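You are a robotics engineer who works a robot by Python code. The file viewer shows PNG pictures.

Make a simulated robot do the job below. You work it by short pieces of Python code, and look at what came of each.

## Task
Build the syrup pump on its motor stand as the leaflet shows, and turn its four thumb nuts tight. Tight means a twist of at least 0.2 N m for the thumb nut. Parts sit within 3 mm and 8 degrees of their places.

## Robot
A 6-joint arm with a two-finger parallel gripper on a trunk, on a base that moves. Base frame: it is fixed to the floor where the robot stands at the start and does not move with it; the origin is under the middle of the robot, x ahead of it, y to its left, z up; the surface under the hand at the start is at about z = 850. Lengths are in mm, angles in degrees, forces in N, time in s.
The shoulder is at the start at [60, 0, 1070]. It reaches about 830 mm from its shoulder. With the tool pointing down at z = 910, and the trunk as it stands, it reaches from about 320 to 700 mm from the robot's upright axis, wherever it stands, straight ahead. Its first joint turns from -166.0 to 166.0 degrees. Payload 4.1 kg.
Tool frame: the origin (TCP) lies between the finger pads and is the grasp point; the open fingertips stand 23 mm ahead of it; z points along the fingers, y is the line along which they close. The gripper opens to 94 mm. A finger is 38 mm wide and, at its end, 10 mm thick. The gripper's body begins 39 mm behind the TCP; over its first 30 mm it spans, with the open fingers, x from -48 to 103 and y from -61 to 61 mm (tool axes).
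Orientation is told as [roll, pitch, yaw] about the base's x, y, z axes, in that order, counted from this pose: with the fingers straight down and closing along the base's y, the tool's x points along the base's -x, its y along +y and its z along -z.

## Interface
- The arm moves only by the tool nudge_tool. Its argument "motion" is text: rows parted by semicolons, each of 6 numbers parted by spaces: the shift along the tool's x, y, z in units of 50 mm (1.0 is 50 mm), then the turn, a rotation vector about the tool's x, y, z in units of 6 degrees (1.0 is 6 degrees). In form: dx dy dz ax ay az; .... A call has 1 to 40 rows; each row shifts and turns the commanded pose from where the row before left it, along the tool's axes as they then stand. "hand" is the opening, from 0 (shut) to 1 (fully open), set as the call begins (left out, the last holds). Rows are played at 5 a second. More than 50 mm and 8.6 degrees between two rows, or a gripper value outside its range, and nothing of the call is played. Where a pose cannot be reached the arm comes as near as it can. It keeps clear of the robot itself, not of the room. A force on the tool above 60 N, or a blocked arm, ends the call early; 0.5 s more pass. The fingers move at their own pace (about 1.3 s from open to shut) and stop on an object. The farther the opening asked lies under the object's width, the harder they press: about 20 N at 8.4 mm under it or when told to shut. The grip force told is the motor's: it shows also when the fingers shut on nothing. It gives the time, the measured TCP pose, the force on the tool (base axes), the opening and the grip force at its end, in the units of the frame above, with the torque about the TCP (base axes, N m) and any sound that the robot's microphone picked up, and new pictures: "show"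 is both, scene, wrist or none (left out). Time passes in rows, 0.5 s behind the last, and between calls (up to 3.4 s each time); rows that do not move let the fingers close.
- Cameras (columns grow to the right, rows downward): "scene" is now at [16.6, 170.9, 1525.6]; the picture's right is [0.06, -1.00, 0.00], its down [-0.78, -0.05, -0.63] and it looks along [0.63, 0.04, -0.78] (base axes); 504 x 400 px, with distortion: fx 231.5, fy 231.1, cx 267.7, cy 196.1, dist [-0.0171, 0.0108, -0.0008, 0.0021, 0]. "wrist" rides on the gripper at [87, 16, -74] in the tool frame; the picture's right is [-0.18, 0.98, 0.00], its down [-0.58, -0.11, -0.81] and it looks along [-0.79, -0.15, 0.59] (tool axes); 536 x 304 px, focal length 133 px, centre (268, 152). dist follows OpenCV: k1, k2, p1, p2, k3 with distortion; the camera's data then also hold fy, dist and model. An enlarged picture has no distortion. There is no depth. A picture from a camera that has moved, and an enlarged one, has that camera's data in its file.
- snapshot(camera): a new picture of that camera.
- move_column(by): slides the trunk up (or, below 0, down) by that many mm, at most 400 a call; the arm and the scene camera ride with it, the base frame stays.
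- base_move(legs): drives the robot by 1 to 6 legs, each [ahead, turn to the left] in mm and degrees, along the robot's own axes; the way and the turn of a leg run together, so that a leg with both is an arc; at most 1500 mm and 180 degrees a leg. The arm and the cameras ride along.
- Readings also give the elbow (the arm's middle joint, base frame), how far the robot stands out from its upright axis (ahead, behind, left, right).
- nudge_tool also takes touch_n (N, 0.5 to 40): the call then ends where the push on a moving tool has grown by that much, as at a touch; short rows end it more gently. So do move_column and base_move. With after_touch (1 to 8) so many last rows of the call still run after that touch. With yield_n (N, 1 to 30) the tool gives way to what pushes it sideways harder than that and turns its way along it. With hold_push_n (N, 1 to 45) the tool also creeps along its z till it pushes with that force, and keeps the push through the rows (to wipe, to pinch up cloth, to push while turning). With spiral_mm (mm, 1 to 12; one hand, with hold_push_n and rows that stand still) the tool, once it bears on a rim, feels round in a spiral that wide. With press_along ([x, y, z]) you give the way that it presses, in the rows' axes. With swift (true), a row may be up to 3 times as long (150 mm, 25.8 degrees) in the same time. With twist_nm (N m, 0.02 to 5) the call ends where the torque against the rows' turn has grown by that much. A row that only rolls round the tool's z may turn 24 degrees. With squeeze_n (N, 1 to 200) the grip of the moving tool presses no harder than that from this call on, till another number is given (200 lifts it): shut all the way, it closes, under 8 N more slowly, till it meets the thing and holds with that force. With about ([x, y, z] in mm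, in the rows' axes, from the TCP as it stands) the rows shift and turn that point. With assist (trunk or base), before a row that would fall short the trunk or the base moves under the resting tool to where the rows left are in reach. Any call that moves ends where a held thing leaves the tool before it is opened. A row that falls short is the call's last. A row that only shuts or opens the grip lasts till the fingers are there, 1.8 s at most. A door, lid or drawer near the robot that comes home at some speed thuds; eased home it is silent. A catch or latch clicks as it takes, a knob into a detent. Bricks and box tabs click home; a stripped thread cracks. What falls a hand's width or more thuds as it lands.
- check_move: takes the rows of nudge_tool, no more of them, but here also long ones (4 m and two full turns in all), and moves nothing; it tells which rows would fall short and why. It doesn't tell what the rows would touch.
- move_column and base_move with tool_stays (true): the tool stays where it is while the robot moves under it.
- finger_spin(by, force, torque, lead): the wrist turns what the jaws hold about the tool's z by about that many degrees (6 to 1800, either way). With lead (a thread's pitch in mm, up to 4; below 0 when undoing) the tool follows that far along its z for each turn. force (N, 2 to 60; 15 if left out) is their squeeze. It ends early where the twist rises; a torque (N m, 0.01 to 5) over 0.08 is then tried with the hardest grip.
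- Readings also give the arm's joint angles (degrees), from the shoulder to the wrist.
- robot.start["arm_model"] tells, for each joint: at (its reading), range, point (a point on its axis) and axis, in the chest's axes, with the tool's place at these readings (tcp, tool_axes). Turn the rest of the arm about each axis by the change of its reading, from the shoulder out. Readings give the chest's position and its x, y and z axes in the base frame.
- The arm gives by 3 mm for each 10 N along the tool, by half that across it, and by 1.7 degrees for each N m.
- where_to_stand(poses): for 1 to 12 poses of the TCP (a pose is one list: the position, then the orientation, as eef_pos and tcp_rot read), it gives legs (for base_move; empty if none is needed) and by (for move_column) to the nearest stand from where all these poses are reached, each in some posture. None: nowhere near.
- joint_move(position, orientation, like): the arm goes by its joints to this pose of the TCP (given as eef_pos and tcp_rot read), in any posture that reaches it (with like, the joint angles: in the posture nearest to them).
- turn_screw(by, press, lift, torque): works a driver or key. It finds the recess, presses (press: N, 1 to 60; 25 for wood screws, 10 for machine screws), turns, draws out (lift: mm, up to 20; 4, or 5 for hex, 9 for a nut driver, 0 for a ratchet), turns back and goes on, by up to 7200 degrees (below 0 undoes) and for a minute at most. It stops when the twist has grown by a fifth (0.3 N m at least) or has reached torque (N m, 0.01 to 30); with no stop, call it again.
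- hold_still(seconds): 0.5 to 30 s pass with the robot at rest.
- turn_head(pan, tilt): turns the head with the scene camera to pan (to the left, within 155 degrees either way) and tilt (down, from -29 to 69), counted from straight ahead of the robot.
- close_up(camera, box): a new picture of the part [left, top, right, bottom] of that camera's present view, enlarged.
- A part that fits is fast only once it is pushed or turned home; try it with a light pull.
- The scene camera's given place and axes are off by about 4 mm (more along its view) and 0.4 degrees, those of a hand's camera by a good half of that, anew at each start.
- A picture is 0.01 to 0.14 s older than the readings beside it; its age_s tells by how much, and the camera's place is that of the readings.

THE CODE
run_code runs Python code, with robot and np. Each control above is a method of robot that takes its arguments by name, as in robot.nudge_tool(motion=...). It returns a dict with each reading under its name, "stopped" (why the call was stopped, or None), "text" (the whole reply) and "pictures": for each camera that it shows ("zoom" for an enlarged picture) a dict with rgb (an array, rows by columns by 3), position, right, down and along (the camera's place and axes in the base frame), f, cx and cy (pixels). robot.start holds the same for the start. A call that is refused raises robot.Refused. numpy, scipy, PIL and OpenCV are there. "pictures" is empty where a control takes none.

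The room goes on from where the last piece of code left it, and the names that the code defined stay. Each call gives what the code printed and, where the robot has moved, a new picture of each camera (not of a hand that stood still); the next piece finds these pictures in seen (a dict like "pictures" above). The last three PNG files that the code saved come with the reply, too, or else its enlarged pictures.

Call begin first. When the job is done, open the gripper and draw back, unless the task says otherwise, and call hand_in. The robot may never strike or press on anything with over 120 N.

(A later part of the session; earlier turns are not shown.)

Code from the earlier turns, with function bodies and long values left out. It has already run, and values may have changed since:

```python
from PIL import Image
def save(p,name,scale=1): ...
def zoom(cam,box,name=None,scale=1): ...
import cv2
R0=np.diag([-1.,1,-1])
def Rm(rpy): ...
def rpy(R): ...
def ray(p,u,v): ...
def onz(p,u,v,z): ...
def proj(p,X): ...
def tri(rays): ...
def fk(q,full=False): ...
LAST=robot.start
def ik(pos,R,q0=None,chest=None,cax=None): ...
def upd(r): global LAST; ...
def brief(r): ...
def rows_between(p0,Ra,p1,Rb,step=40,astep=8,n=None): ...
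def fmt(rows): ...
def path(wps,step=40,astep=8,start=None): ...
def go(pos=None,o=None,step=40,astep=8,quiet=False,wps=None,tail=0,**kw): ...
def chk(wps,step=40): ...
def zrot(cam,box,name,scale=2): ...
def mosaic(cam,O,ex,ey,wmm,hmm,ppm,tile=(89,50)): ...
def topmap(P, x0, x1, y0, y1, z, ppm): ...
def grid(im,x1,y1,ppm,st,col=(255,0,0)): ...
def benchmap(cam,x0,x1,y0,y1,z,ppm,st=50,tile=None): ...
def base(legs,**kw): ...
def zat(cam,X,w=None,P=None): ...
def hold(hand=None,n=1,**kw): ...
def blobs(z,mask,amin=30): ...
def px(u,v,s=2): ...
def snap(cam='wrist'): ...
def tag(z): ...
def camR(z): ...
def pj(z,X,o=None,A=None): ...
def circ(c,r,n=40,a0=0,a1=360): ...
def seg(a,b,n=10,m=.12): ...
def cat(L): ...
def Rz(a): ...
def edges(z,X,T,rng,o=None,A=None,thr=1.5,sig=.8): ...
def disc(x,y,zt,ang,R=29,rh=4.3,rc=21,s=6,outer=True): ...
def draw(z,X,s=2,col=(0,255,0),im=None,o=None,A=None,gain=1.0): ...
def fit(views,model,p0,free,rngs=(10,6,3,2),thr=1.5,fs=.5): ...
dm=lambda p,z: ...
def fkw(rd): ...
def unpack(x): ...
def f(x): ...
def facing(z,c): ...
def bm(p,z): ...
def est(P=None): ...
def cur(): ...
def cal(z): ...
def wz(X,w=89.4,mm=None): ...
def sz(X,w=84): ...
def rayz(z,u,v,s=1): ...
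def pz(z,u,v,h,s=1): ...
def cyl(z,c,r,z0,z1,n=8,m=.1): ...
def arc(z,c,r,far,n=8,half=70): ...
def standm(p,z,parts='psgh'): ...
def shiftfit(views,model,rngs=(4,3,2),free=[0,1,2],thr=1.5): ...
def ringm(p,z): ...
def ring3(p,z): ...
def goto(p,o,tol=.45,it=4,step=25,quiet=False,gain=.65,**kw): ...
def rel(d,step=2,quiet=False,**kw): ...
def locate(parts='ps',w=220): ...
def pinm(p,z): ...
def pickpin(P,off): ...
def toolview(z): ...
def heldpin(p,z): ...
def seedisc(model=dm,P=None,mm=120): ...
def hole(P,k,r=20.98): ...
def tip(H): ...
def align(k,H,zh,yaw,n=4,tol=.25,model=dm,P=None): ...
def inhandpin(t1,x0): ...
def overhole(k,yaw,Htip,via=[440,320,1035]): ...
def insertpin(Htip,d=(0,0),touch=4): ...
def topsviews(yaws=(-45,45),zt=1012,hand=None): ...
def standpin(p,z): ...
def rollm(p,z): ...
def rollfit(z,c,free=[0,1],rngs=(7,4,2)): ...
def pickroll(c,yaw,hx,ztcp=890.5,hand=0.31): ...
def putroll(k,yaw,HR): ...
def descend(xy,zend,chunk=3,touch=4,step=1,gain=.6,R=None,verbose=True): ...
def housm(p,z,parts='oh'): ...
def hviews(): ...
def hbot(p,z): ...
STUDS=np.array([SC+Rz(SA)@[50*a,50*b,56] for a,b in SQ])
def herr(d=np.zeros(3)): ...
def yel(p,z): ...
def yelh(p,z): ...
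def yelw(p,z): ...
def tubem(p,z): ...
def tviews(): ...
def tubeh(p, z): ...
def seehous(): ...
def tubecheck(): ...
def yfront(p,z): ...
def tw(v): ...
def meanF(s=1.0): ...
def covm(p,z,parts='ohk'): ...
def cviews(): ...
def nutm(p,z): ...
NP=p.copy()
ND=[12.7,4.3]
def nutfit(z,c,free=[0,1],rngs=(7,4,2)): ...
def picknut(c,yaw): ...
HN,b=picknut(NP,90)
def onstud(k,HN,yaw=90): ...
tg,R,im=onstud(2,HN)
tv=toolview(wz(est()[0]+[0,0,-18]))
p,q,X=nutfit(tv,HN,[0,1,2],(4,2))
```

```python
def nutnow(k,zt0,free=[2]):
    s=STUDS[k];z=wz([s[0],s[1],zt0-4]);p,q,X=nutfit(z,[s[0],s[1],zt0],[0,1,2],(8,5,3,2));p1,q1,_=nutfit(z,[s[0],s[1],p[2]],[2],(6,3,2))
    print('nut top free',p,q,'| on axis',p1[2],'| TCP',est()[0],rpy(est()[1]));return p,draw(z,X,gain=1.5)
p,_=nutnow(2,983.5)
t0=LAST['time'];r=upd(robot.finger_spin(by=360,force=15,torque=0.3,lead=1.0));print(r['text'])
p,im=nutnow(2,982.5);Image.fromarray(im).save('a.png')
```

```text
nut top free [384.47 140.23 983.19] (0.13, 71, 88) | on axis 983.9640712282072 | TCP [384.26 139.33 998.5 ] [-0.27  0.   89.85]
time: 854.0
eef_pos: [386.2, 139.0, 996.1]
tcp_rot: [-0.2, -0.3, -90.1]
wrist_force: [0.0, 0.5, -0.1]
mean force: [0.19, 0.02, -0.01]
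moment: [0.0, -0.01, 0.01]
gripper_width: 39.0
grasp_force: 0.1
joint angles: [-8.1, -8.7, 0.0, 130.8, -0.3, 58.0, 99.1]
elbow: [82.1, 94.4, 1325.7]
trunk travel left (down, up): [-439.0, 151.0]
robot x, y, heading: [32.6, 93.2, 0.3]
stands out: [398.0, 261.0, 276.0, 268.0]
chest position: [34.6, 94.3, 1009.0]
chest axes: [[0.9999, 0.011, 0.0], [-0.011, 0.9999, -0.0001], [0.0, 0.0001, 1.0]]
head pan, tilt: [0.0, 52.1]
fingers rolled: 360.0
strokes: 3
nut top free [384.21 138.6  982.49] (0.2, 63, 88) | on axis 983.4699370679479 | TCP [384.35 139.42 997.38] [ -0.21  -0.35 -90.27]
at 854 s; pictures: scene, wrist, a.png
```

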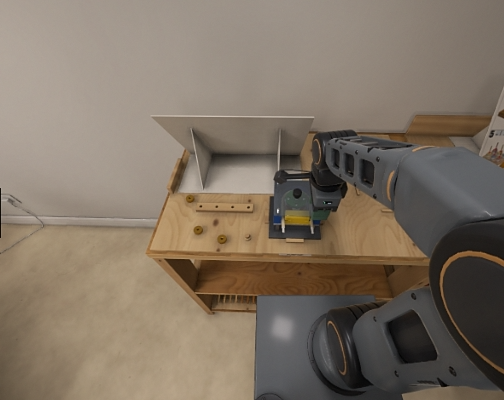

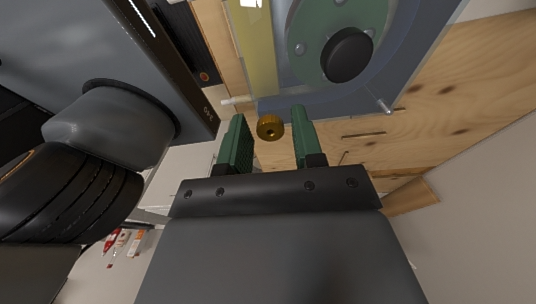

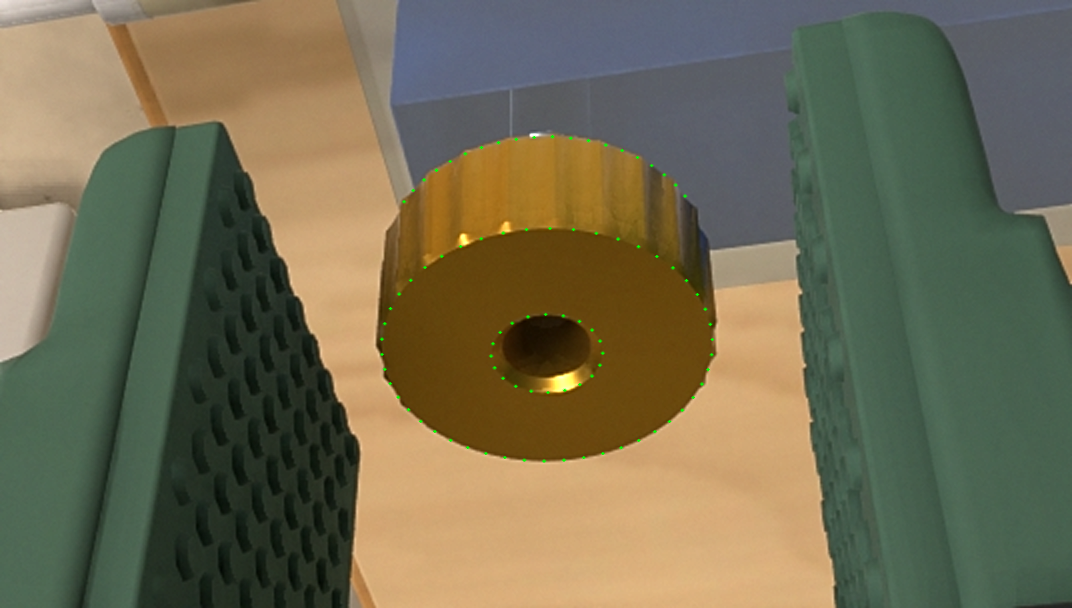

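```python
def spin(by=1800,force=15,torque=0.3,lead=1.0):
    t0=LAST['time'];r=upd(robot.finger_spin(by=by,force=force,torque=torque,lead=lead));brief(r);print('   q',r['joint angles'],'took',round(r['time']-t0,1));return r
r=spin(1800)
p,im=nutnow(2,979.5);Image.fromarray(im).save('a.png')
```

```text
t 928.2 pos [384.2, 138.9, 993.2] rot [-0.4, -0.2, -118.4] F [-0.3, 0.9, 0.4] M [0.02, 0.04, 0.0] w 38.9 g 0.0 | stop: it turns too hard, or the strokes slip, at about 0.18 N m
    mean force: [0.21, -0.19, 0.11] / fingers rolled: 1090.0 / strokes: 8 / stopped: it turns too hard, or the strokes slip, at about 0.18 N m
   q [-7.9, -8.2, 0.0, 131.0, 0.1, 57.7, 126.9] took 74.2
nut top free [383.25 138.44 979.15] (0.29, 71, 88) | on axis 980.8052273335857 | TCP [383.85 139.25 993.87] [  -0.44   -0.18 -118.37]
at 928 s; pictures: scene, wrist, a.png
```

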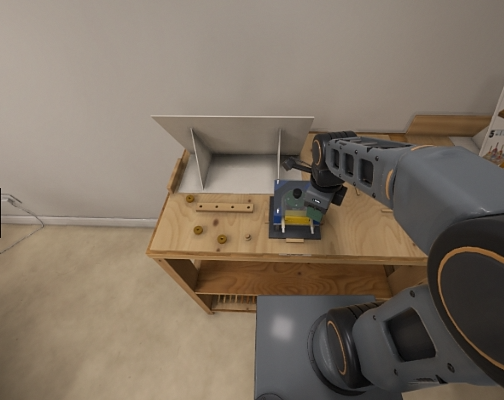

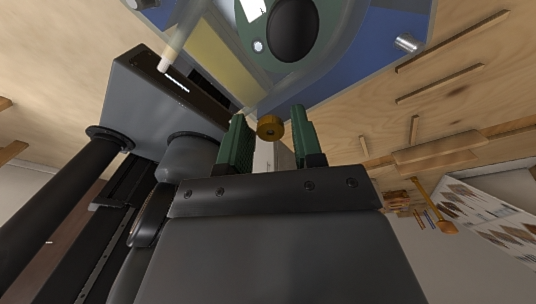

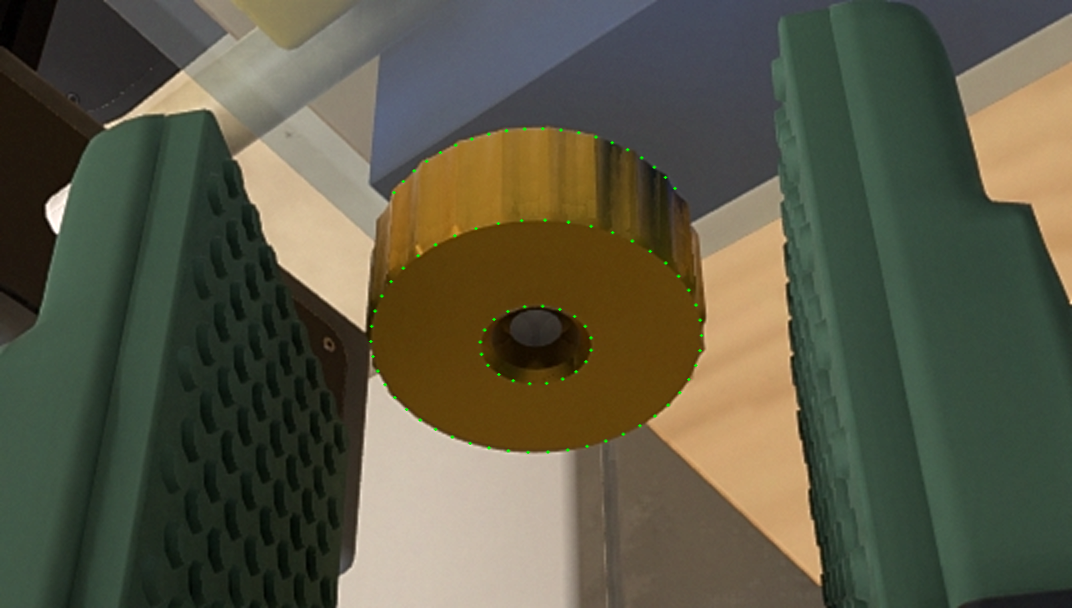

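```python
def roll(deg,n=1,tail=0,**kw):
    rows=[np.array([0,0,0,0,0,deg/n/6])]*n+[np.zeros(6)]*tail
    return upd(robot.nudge_tool(motion=fmt(rows),**kw))
roll(-110,n=6);print(est()[0],rpy(est()[1]))
rel([0,0,-1],step=.5,touch_n=3)
p,_=nutnow(2,979.5)
r=hold(0,squeeze_n=200,n=4)
ims=[wz(STUDS[2])]
for i in range(10):
    r=roll(2,n=2);print(r['tcp_rot'][2],'Mz',r['moment'],'F',r['wrist_force'],'g',r['grasp_force'],r['gripper_width'])
ims.append(wz(STUDS[2]))
Image.fromarray(np.vstack([draw(z,np.zeros((0,3)),gain=1.5) for z in ims])).save('a.png')
```

```text
[384.08 140.16 993.81] [ 0.14  0.43 -8.1 ]
now [384.24 140.05 993.59] [ 0.15  0.41 -8.39] F [-0.4, -0.8, 0.0] M [0.02, 0.0, 0.0] w 38.9 
nut top free [384.8  139.26 979.23] (0.27, 63, 88) | on axis 979.957450497498 | TCP [384.24 140.05 993.59] [ 0.15  0.41 -8.39]
t 932.0 pos [384.1, 138.6, 992.8] rot [0.2, 0.4, -8.3] F [0.2, -1.8, 1.2] M [-0.03, 0.02, 0.02] w 24.7 g 20.1 | stop: None
    mean force: [-0.1, -1.0, 0.16] / joints allow a turn about the tool's z of: [150.0, -190.0]
-9.8 Mz [-0.01, 0.01, 0.13] F [0.4, -0.2, 0.7] g 20.6 25.0
-12.1 Mz [0.02, -0.02, 0.13] F [-0.5, -0.3, 3.1] g 20.0 25.0
-13.9 Mz [0.01, 0.02, 0.18] F [0.6, -0.9, 3.3] g 20.0 25.0
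-16.1 Mz [0.0, -0.02, 0.15] F [-0.1, 0.3, 1.0] g 20.3 25.0
-17.9 Mz [0.0, -0.02, 0.18] F [-0.3, 0.3, -0.3] g 20.1 25.0
-19.8 Mz [0.01, 0.01, 0.2] F [0.0, -0.9, 0.6] g 20.3 25.0
-22.0 Mz [-0.01, 0.02, 0.17] F [-0.2, 0.6, 2.1] g 20.2 25.0
-23.8 Mz [-0.01, 0.01, 0.16] F [-0.3, 0.9, 0.5] g 20.9 24.9
-26.2 Mz [-0.01, -0.01, 0.09] F [-2.7, -0.2, -0.2] g 19.8 24.9
-27.9 Mz [-0.04, 0.0, 0.07] F [-2.5, -0.1, 0.2] g 19.6 25.0
at 938 s; pictures: scene, wrist, a.png
```

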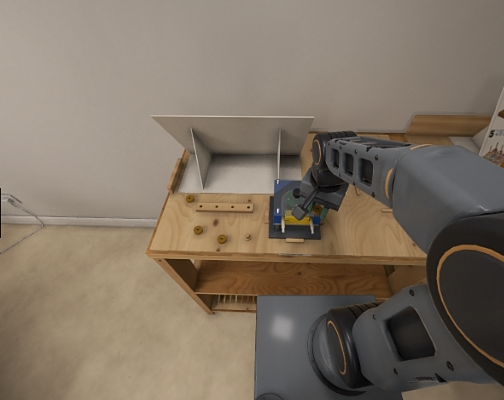

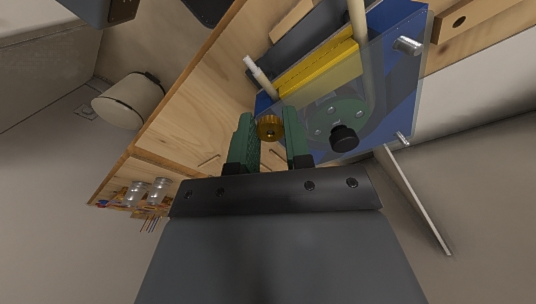

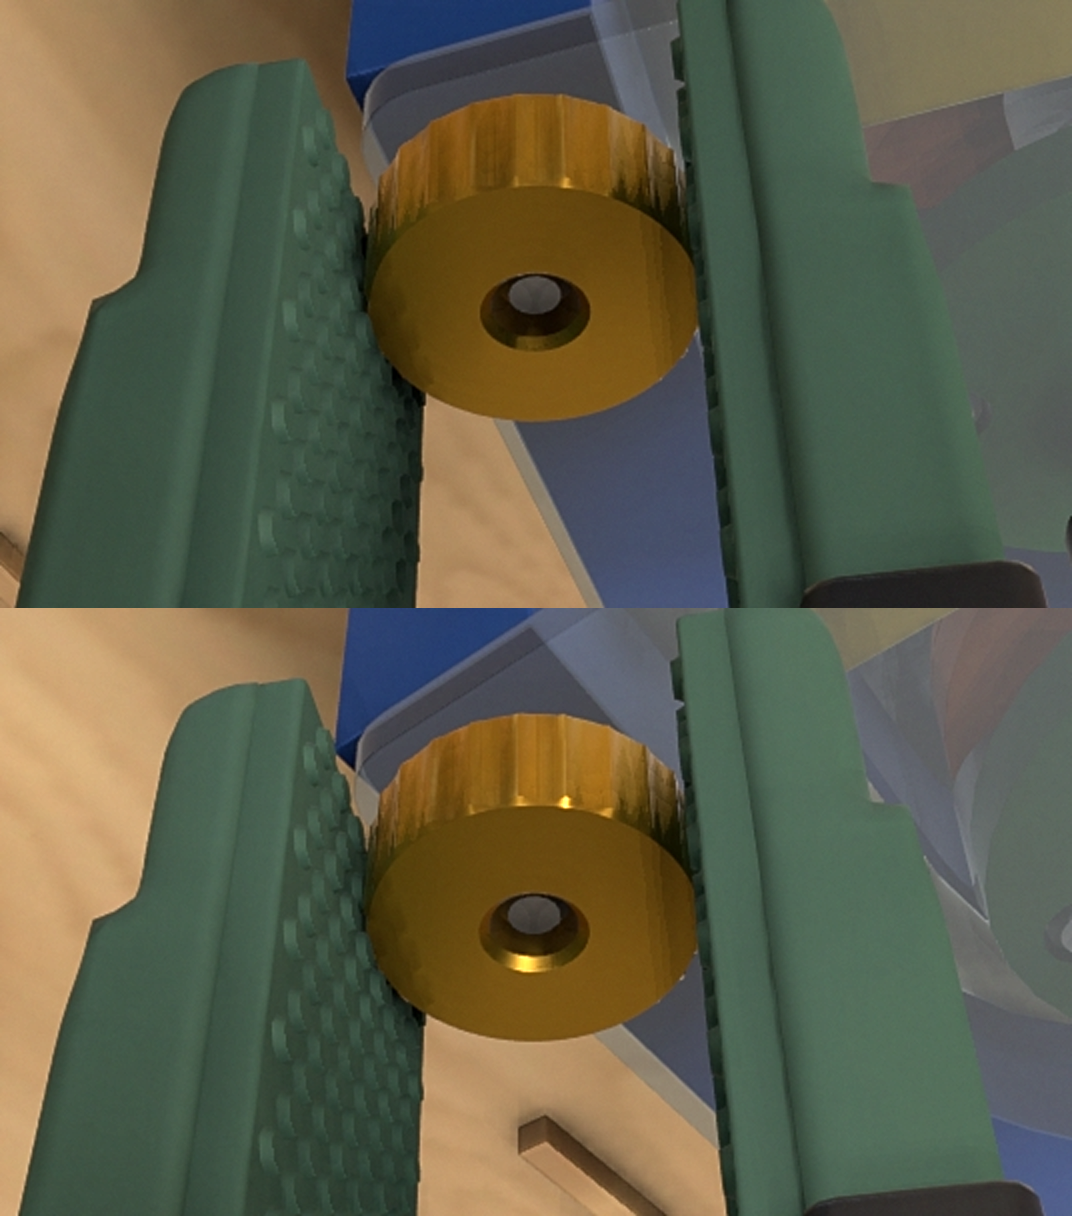

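```python
def knurl(z,c,N=24,spec=False):
    p,q,_=nutfit(z,c,[0,1,2],(5,3,2));a0=facing(z,p)
    X,T=circ([p[0],p[1],p[2]-9.7],12.9,240,a0-62,a0+62);ph=np.radians(a0-62+(np.arange(240)+.5)/240*124)
    e,n,ok=edges(z,X,T,3,thr=.8);d=((e-pj(z,X))*n).sum(1)
    out=np.sign(((pj(z,X+(X-[p[0],p[1],p[2]-9.7])*.02)-pj(z,X))*n).sum(1));d=d*out
    B=np.stack([(ph-ph.mean())**k for k in range(4)],1)
    def amp(N):
        A=np.c_[B,np.cos(N*ph),np.sin(N*ph)][ok];s=np.linalg.lstsq(A,d[ok],rcond=None)[0];return np.hypot(s[-2],s[-1]),np.degrees(np.arctan2(s[-1],s[-2]))/N%(360/N)
    if spec: print([(n_,round(amp(n_)[0],2)) for n_ in range(16,34,2)])
    return amp(N)
for z in ims: print(rpy(z['Rt'])[2],knurl(z,[*STUDS[2][:2],979.5],spec=True))
for i in range(8):
    r=roll(2,n=1);z=wz(STUDS[2]);print('yaw %.1f'%rpy(z['Rt'])[2],'knurl',np.round(knurl(z,[*STUDS[2][:2],979.5]),2),'Mz',r['moment'][2],'F',r['wrist_force'],r['gripper_width'],z['t'])
```

```text
[(16, np.float64(0.05)), (18, np.float64(0.2)), (20, np.float64(0.14)), (22, np.float64(0.03)), (24, np.float64(0.37)), (26, np.float64(0.12)), (28, np.float64(0.19)), (30, np.float64(0.13)), (32, np.float64(0.13))]
-8.45262306108892 (np.float64(0.36597212472478363), np.float64(2.238479792265072))
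[(16, np.float64(0.06)), (18, np.float64(0.12)), (20, np.float64(0.06)), (22, np.float64(0.05)), (24, np.float64(0.28)), (26, np.float64(0.21)), (28, np.float64(0.13)), (30, np.float64(0.07)), (32, np.float64(0.12))]
-27.870650977352994 (np.float64(0.2786843546434703), np.float64(12.717594567076613))
yaw -30.0 knurl [ 0.29 12.61] Mz 0.14 F [-1.0, -1.2, 0.0] 25.0 [384.36 139.07 993.17]
yaw -32.0 knurl [ 0.24 12.81] Mz 0.14 F [0.2, -0.6, 0.6] 25.0 [384.11 139.19 993.45]
yaw -33.9 knurl [ 0.28 12.31] Mz 0.19 F [0.6, -1.2, 1.4] 25.0 [384.47 139.34 993.79]
yaw -35.7 knurl [ 0.25 11.32] Mz 0.18 F [1.0, -0.5, 0.0] 25.0 [384.47 139.41 993.65]
yaw -37.9 knurl [0.27 9.26] Mz 0.27 F [0.4, -0.2, 0.3] 25.0 [384.49 139.46 993.72]
yaw -39.7 knurl [0.25 7.95] Mz 0.19 F [-0.4, -0.1, 0.3] 25.0 [384.05 139.34 993.44]
yaw -41.8 knurl [0.31 5.71] Mz 0.24 F [0.2, -0.9, 1.0] 25.0 [383.88 139.77 993.39]
yaw -43.9 knurl [ 0.28 12.21] Mz 0.2 F [0.1, -0.3, 0.1] 24.8 [384.44 139.41 993.85]
at 941 s; pictures: scene, wrist, 1751_zoom.png, 1755_zoom.png, 1759_zoom.png
```

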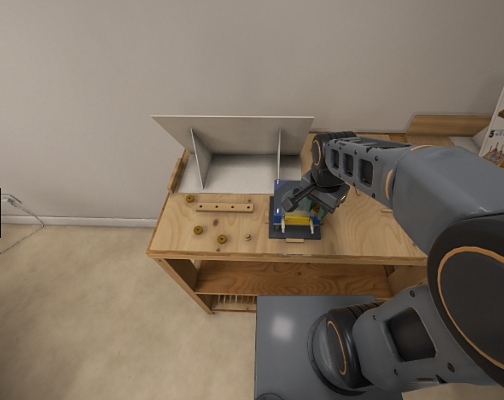

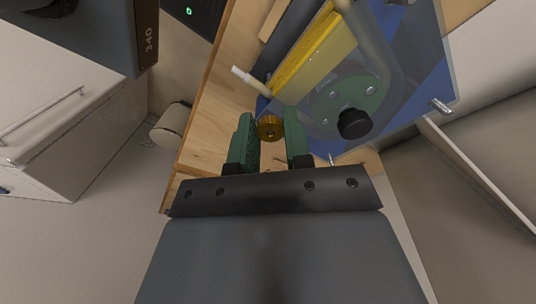

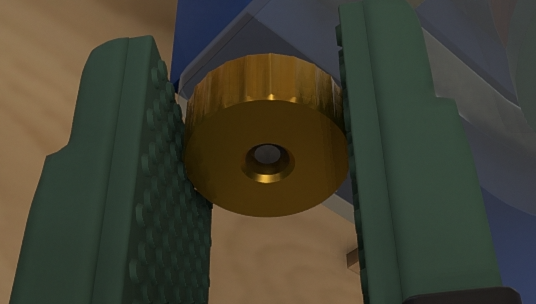

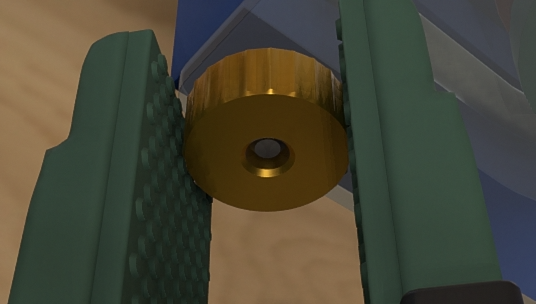

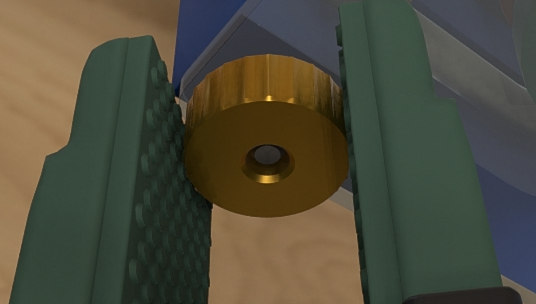

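```python
def strip(z,c,a0,half=70,h=24):
    p,q,_=nutfit(z,c,[0,1,2],(5,3,2))
    ph=np.radians(np.linspace(a0-half,a0+half,half*10));zz=np.linspace(p[2]-11,p[2]-1,h)
    X=np.stack(np.broadcast_arrays(p[0]+12.9*np.cos(ph)[None],p[1]+12.9*np.sin(ph)[None],zz[:,None]),-1)
    uv=pj(z,X).astype(np.float32);return cv2.remap(z['rgb'],uv[...,0],uv[...,1],cv2.INTER_CUBIC)
def series(k,n,dstep,a0=None,**kw):
    S_=[];c=[*STUDS[k][:2],979.5]
    for i in range(n):
        r=roll(dstep,n=1,**kw);z=wz(STUDS[k]);a0=facing(z,c)-n*dstep/2 if a0 is None else a0
        s=np.clip(strip(z,c,a0)*1.8,0,255).astype(np.uint8);s=cv2.resize(s,None,fx=2,fy=1.7)
        cv2.putText(s,'%.1f Mz %.2f w %.1f'%(rpy(z['Rt'])[2],r['moment'][2],r['gripper_width']),(2,25),0,.55,(255,255,255),1);S_.append(s)
        print('%.1f: %.2f (%.1f)'%(rpy(z['Rt'])[2],r['moment'][2],r['wrist_force'][2]),end=' | ')
    return np.vstack(S_)
Image.fromarray(series(2,26,1.5)).save('a.png')
```

```text
-45.5: 0.20 (-0.2) | -46.7: 0.22 (-0.2) | -48.5: 0.17 (-0.2) | -49.7: 0.22 (0.0) | -51.6: 0.14 (-0.5) | -52.9: 0.13 (0.4) | -54.8: 0.18 (-0.1) | -56.0: 0.17 (0.5) | -57.4: 0.17 (-0.1) | -59.1: 0.15 (-0.5) | -60.5: 0.17 (0.4) | -61.7: 0.16 (-0.3) | -63.4: 0.19 (1.3) | -64.7: 0.15 (0.1) | -66.5: 0.19 (-0.2) | -67.8: 0.12 (1.0) | -69.7: 0.10 (1.4) | -71.1: 0.14 (-0.2) | -72.5: 0.16 (1.0) | -73.7: 0.11 (-0.5) | -75.5: 0.15 (-0.3) | -76.8: 0.13 (0.6) | -78.6: 0.14 (-0.6) | -79.9: 0.19 (0.8) | -81.6: 0.18 (0.4) | -82.9: 0.15 (2.7) |
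at 952 s; pictures: scene, wrist, a.png
```

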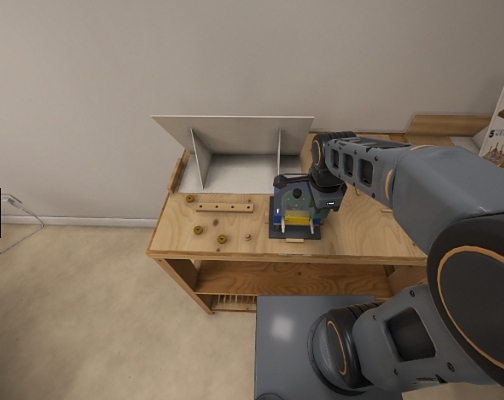

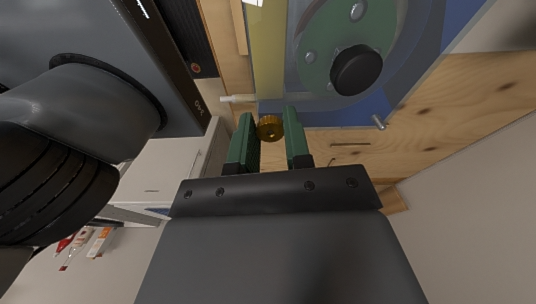

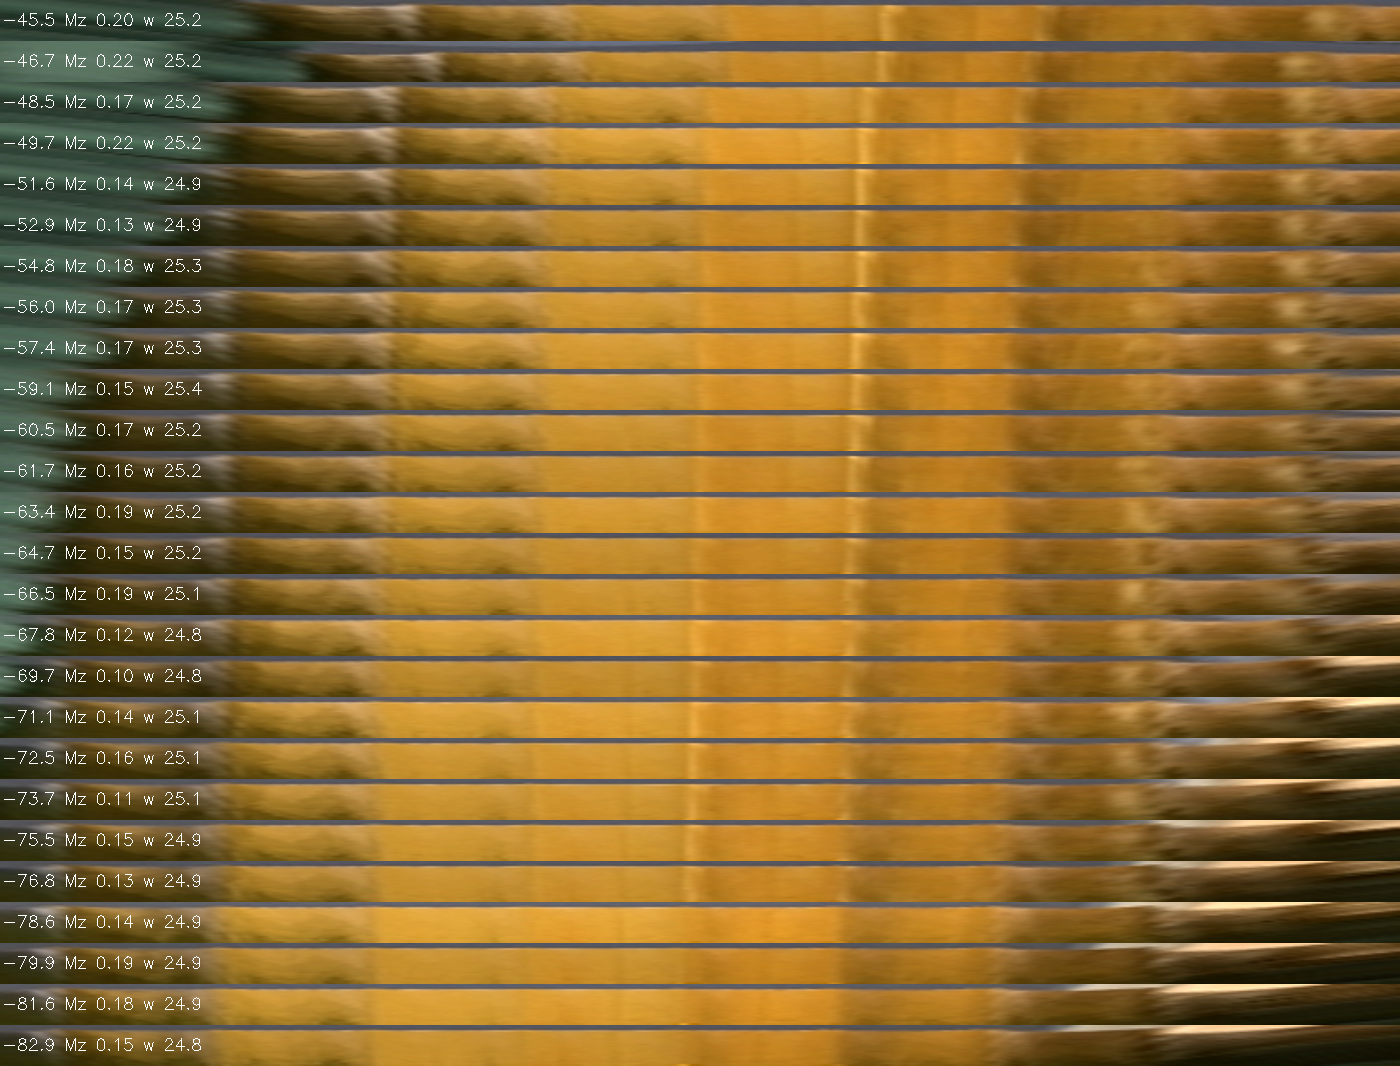

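```python
r=hold(0.41,n=2)
print(r['text'])
z=wz(STUDS[2]);save(z,'a.png',2)
save(sz(STUDS[2]),'b.png',2)
print(ND)
```

```text
t 953.0 pos [384.8, 139.4, 993.1] rot [-0.5, -0.1, -83.4] F [0.4, 1.5, -0.3] M [0.02, 0.03, -0.03] w 39.3 g 0.2 | stop: None
    mean force: [-0.09, -0.14, 0.77] / joints allow a turn about the tool's z of: [80.0, -260.0]
time: 953.0
eef_pos: [384.8, 139.4, 993.1]
tcp_rot: [-0.5, -0.1, -83.4]
wrist_force: [0.4, 1.5, -0.3]
mean force: [-0.09, -0.14, 0.77]
moment: [0.02, 0.03, -0.03]
gripper_width: 39.3
grasp_force: 0.2
joint angles: [-8.1, -8.1, 0.0, 131.0, 0.0, 57.6, 92.1]
elbow: [85.9, 94.1, 1323.6]
joints allow a turn about the tool's z of: [80.0, -260.0]
trunk travel left (down, up): [-439.0, 151.0]
robot x, y, heading: [32.6, 93.2, 0.3]
stands out: [401.0, 261.0, 276.0, 268.0]
chest position: [34.6, 94.3, 1009.0]
chest axes: [[0.9999, 0.0109, 0.0], [-0.0109, 0.9999, -0.0001], [0.0, 0.0001, 1.0]]
head pan, tilt: [0.0, 52.1]
[12.7, 4.3]
at 953 s; pictures: scene, wrist, a.png, b.png
```

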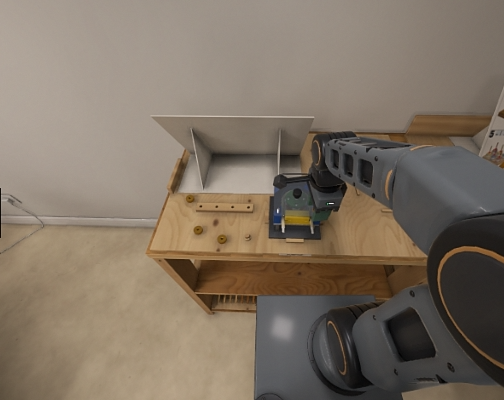

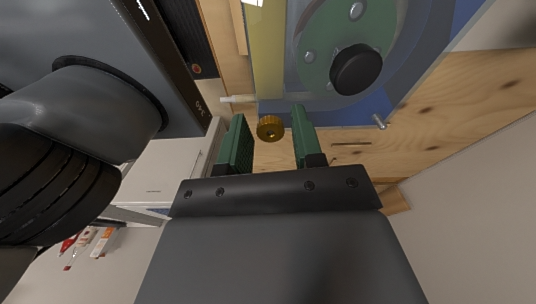

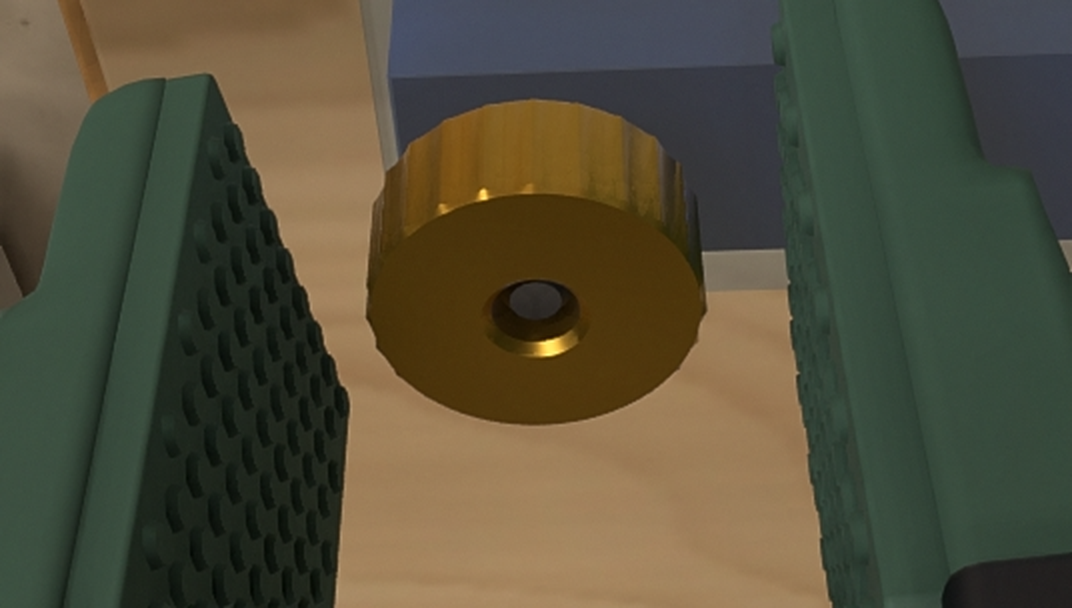

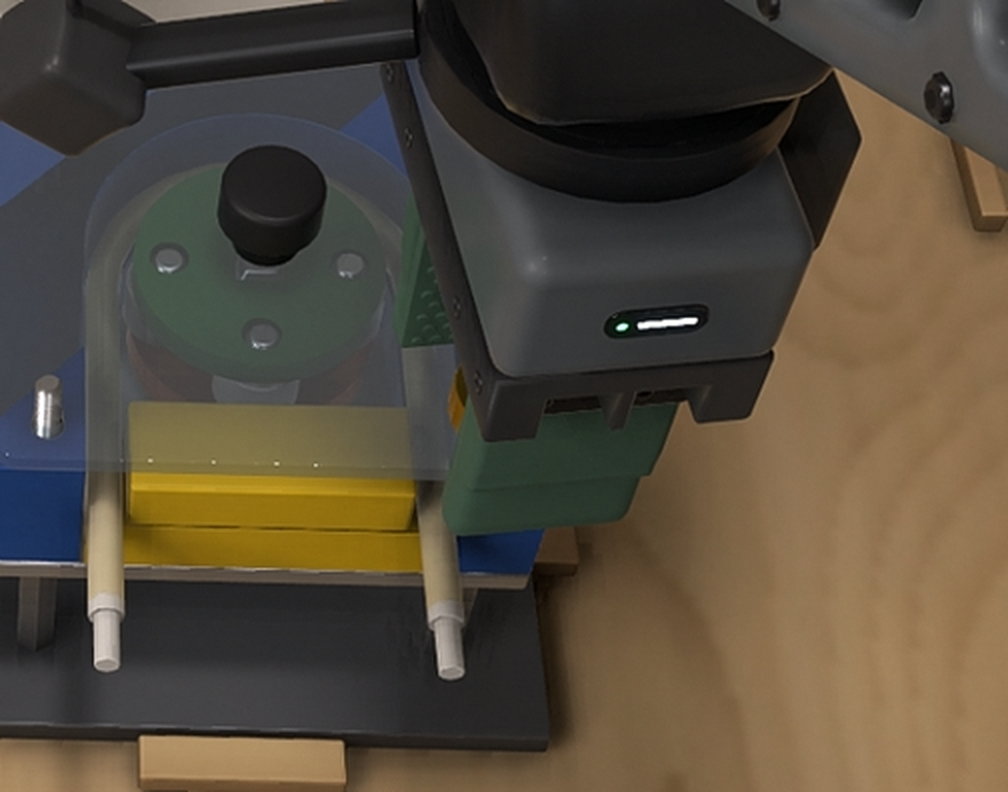

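```python
s=STUDS[2]
goto([s[0],s[1],993.5],[0,0,60],quiet=True)
r=descend(s,991.3,chunk=1.2,step=.5,touch=3,R=Rm([0,0,60]))
hold(0,n=3)
for tw in (0.35,0.28,0.22):
    r=roll(24,n=8,twist_nm=tw);print(tw,end=' ');brief(r)
save(wz(s),'a.png',2)
save(sz([350,300,865],84),'b.png',2)
```

```text
z 992.0 exy [ 0.11 -0.33] F [0.1, -0.2, 0.4] M [0.03, 0.03, -0.01] w 39.3  
z 991.9 exy [ 0.03 -0.34] F [-0.3, -0.5, 0.2] M [-0.02, 0.01, -0.01] w 39.3  
z 990.9 exy [-1.06 -0.37] F [-0.2, 0.1, 0.0] M [0.01, 0.02, 0.01] w 39.3  
t 960.7 pos [384.9, 137.7, 991.1] rot [0.0, -0.2, 60.0] F [2.4, -0.8, 0.9] M [-0.05, -0.01, 0.02] w 24.9 g 20.4 | stop: None
    mean force: [0.98, -0.81, 0.47] / joints allow a turn about the tool's z of: [220.0, -120.0]
0.35 t 963.1 pos [385.3, 138.2, 991.1] rot [0.3, -0.3, 36.1] F [2.9, -0.4, 0.0] M [0.02, 0.03, 0.18] w 24.9 g 20.4 | stop: None
    joints allow a turn about the tool's z of: [200.0, -140.0]
0.28 t 965.1 pos [384.8, 139.3, 990.0] rot [0.0, 0.0, 12.1] F [0.4, -0.4, 0.9] M [0.01, -0.03, 0.17] w 24.9 g 19.7 | stop: None
    joints allow a turn about the tool's z of: [170.0, -160.0]
0.22 t 967.2 pos [384.4, 138.5, 991.4] rot [0.3, 0.1, -11.7] F [-0.2, 0.3, -0.3] M [-0.01, -0.01, 0.18] w 24.9 g 20.2 | stop: None
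    joints allow a turn about the tool's z of: [150.0, -190.0]
at 967 s; pictures: scene, wrist, a.png, b.png
```

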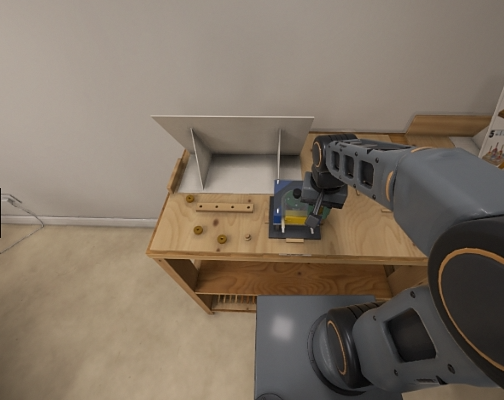

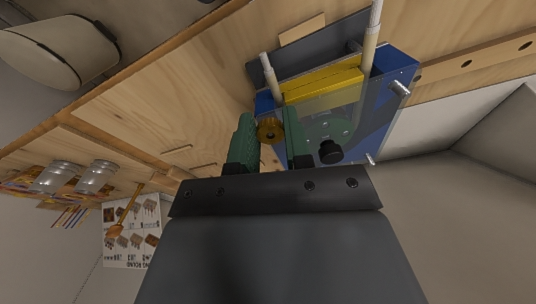

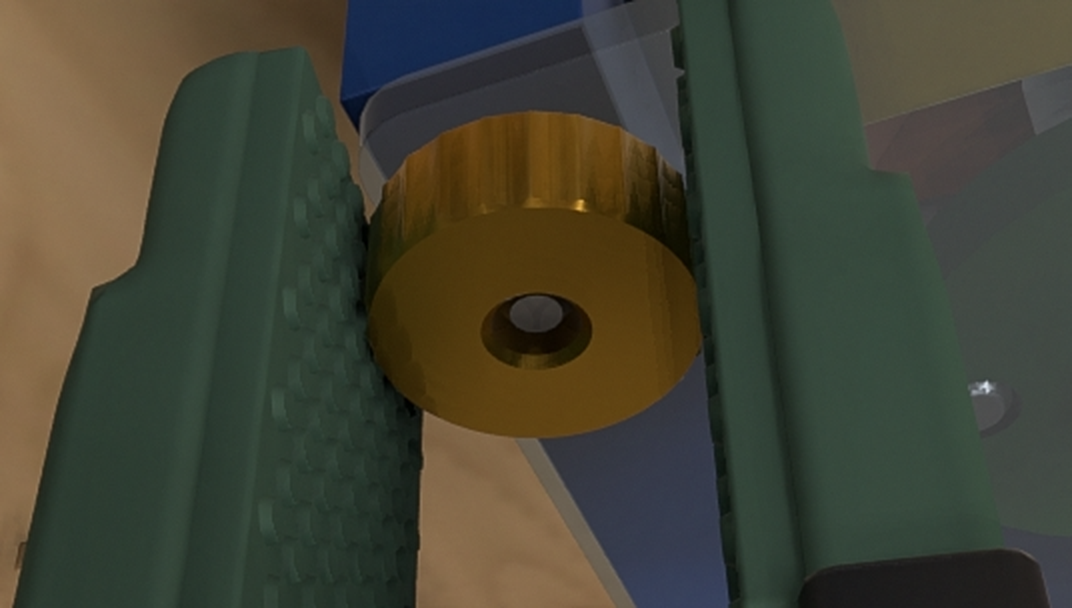

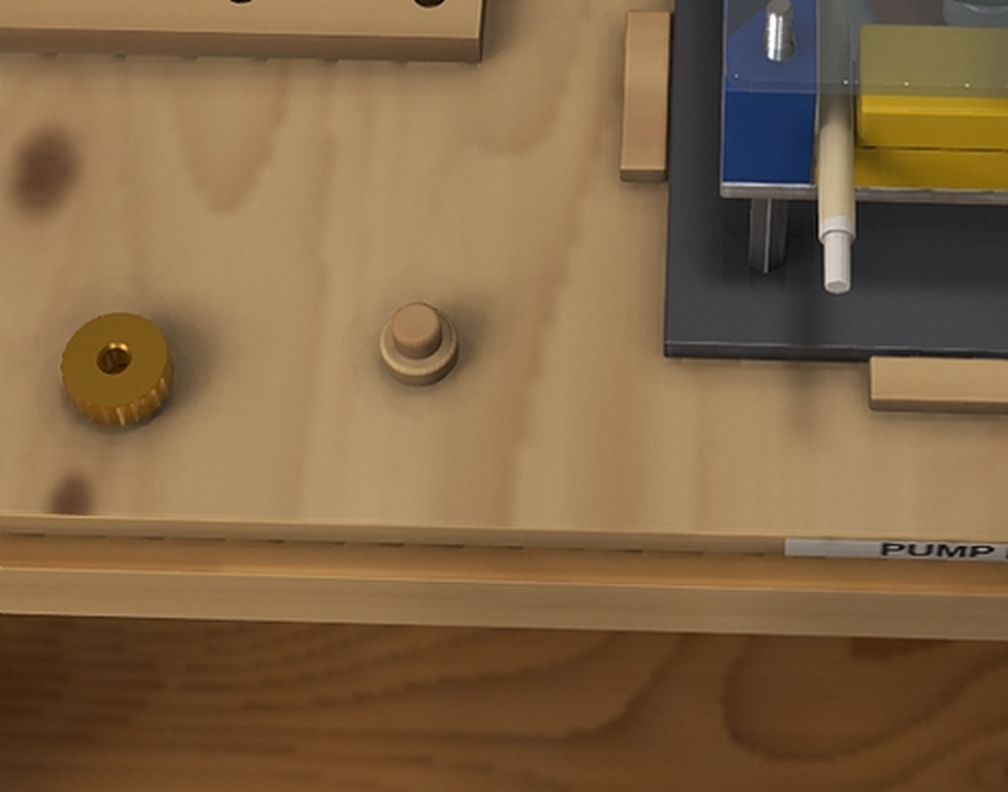

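```python
s=STUDS[2]
hold(0.41,n=2)
goto([s[0],s[1],1009],[0,0,45],step=8,quiet=True)
hold(0.15,n=3)
r=descend(s,1000,chunk=2,step=.5,touch=3,R=Rm([0,0,45]))
save(wz(s),'a.png',2)
```

```text
t 968.1 pos [384.3, 138.6, 991.3] rot [0.3, 0.0, -12.2] F [1.0, -0.1, 0.3] M [0.06, 0.03, 0.0] w 38.8 g 0.0 | stop: None
    mean force: [0.28, -0.19, 0.15] / joints allow a turn about the tool's z of: [150.0, -190.0]
t 973.0 pos [383.5, 138.1, 1009.0] rot [0.2, -0.1, 45.0] F [0.7, -0.3, 0.1] M [-0.02, 0.02, 0.0] w 13.6 g 0.1 | stop: None
    mean force: [-0.11, 0.18, 0.17] / joints allow a turn about the tool's z of: [200.0, -130.0]
z 1006.6 exy [-0.26  0.2 ] F [0.1, 0.5, -0.8] M [-0.01, 0.01, -0.03] w 13.6  
z 1004.5 exy [ 0.13 -0.84] F [-0.1, -0.5, -0.1] M [-0.01, 0.01, 0.01] w 13.6  
z 1003.8 exy [-0.3   0.13] F [0.4, -0.5, 1.0] M [-0.03, 0.01, 0.03] w 13.6 STOP stopped in row 5: the force on the tool changed by as much a
at 977 s; pictures: scene, wrist, a.png
```

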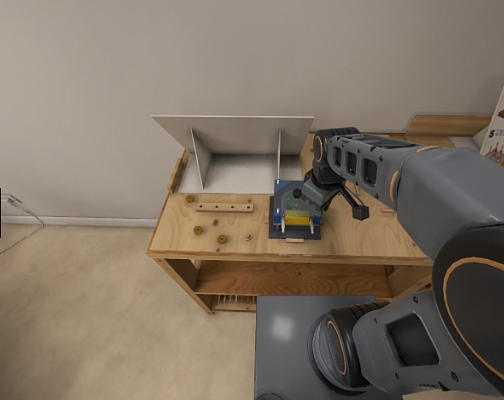

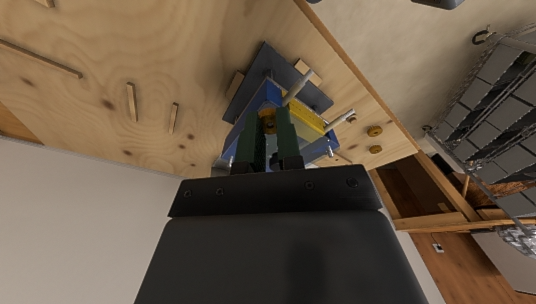

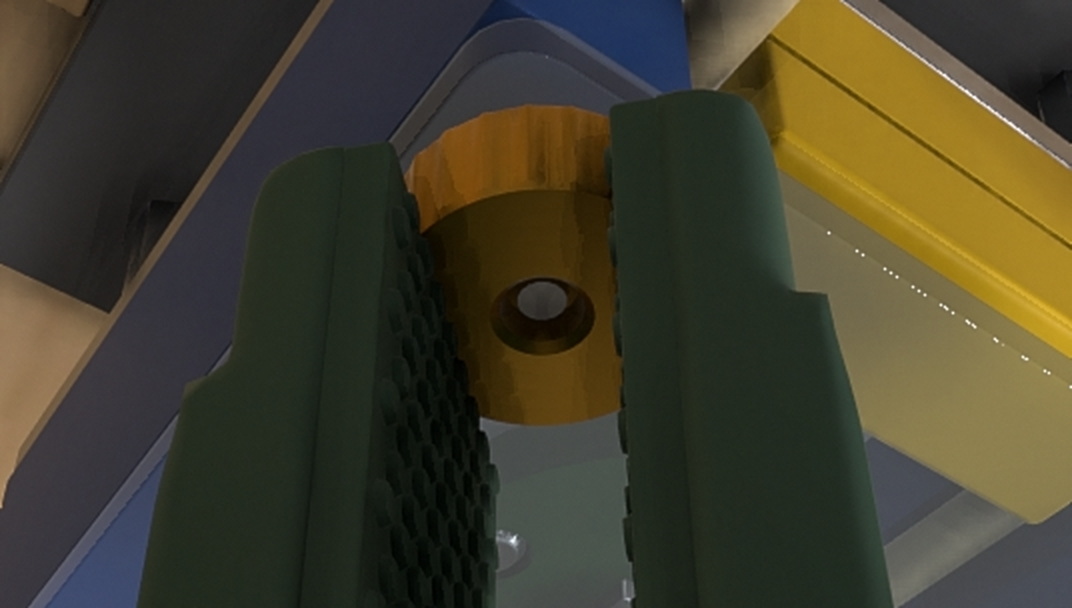

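```python
r=hold(n=8,hold_push_n=30)
for i in range(4):
    r=roll(6,n=4,hold_push_n=30,twist_nm=0.35);brief(r)
    if r['stopped']:break
save(wz(s),'a.png',2)
```

```text
t 979.2 pos [384.4, 138.9, 1003.0] rot [0.0, -0.1, 44.9] F [-3.2, -0.6, 29.2] M [-0.04, 0.19, 0.05] w 13.5 g 0.1 | stop: None
    mean force: [-2.37, -0.45, 25.58] / joints allow a turn about the tool's z of: [200.0, -130.0]
t 980.7 pos [384.4, 138.8, 1003.0] rot [-0.1, -0.3, 39.6] F [-1.9, -0.3, 29.7] M [0.02, 0.26, 0.23] w 13.5 g 0.1 | stop: None
    joints allow a turn about the tool's z of: [200.0, -140.0]
t 981.8 pos [384.6, 138.6, 1003.0] rot [0.0, -0.1, 33.6] F [-3.3, -0.3, 30.1] M [-0.13, 0.03, 0.24] w 13.8 g 0.0 | stop: None
    joints allow a turn about the tool's z of: [190.0, -140.0]
t 982.9 pos [384.5, 138.6, 1003.0] rot [-0.1, -0.3, 27.6] F [-1.6, -1.0, 29.1] M [0.1, 0.26, 0.22] w 13.9 g 0.0 | stop: None
    joints allow a turn about the tool's z of: [190.0, -150.0]
t 984.0 pos [384.5, 138.5, 1003.0] rot [0.0, 0.0, 21.6] F [-3.3, -0.7, 28.4] M [-0.08, 0.07, 0.29] w 13.9 g 0.0 | stop: None
    joints allow a turn about the tool's z of: [180.0, -160.0]
at 984 s; pictures: scene, wrist, a.png
```

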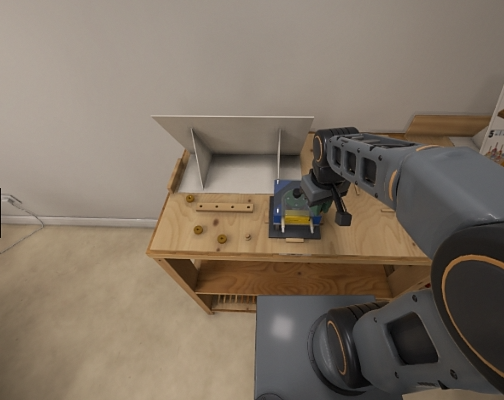

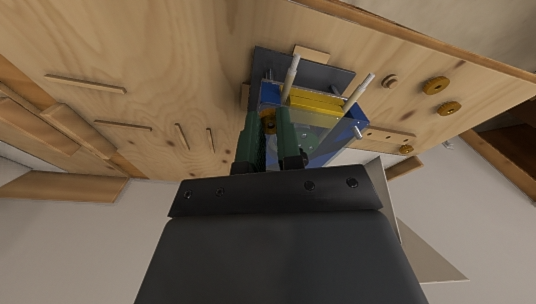

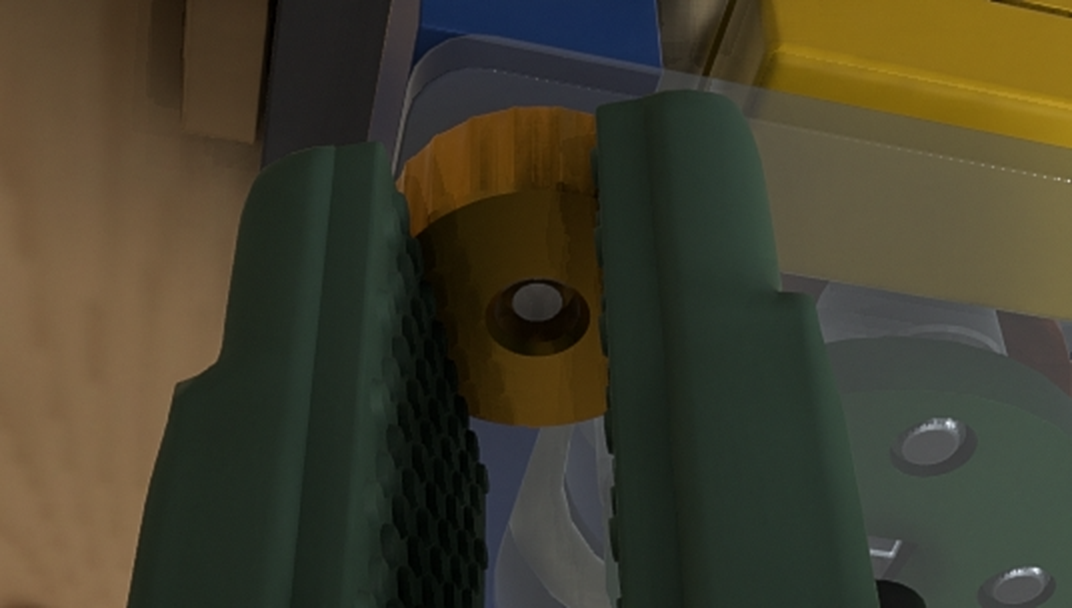

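```python
def pseries(k,n,dstep,push,a0=None,half=35,**kw):
    S_=[];c=[*STUDS[k][:2],979.5];M=[]
    for i in range(n):
        r=roll(dstep if i else 0,n=3,hold_push_n=push,**kw);z=wz(STUDS[k]);a0=facing(z,c)-n*dstep/2 if a0 is None else a0
        ph=np.radians(np.linspace(a0-half,a0+half,half*14));zz=np.linspace(c[2]-11,c[2]+1,30)
        X=np.stack(np.broadcast_arrays(c[0]+12.9*np.cos(ph)[None],c[1]+12.9*np.sin(ph)[None],zz[:,None]),-1)
        uv=pj(z,X).astype(np.float32);st=cv2.remap(z['rgb'],uv[...,0],uv[...,1],cv2.INTER_CUBIC)
        st=np.clip(st*1.8,0,255).astype(np.uint8);st=cv2.resize(st,None,fx=2,fy=1.7)
        cv2.putText(st,'%.1f Mz %.2f'%(rpy(z['Rt'])[2],r['moment'][2]),(2,25),0,.55,(255,255,255),1);S_.append(st)
        print('%.1f: %.2f (%.1f)'%(rpy(z['Rt'])[2],r['moment'][2],r['wrist_force'][2]),r.get('sound',''),end=' | ');M.append(r['moment'][2])
        if r['stopped']: print(r['stopped']);break
    print('mean',np.mean(M[2:]))
    return np.vstack(S_)
hold(n=5,hold_push_n=42)
im=pseries(2,9,3,42)
Image.fromarray(im).save('a.png')
brief(LAST)
```

```text
t 985.2 pos [384.5, 138.5, 1003.0] rot [0.0, -0.2, 21.5] F [-3.6, -2.7, 40.6] M [0.03, 0.22, 0.25] w 13.9 g 0.1 | stop: None
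    mean force: [-3.63, -3.74, 40.7] / joints allow a turn about the tool's z of: [180.0, -160.0]
21.3: 0.21 (42.9)  | 18.8: 0.28 (42.2)  | 15.7: 0.32 (38.3)  | 12.6: 0.35 (42.2)  | 9.8: 0.31 (42.7)  | 7.1: 0.42 (43.1)  | 3.8: 0.37 (42.5)  | 0.8: 0.33 (41.8)  | -2.2: 0.36 (41.4)  | mean 0.3514285714285714
t 993.0 pos [384.3, 138.6, 1003.0] rot [-0.1, -0.2, -2.2] F [-3.1, -4.1, 41.4] M [0.05, 0.17, 0.36] w 13.8 g 0.0 | stop: None
    joints allow a turn about the tool's z of: [160.0, -180.0]
at 993 s; pictures: scene, wrist, a.png
```

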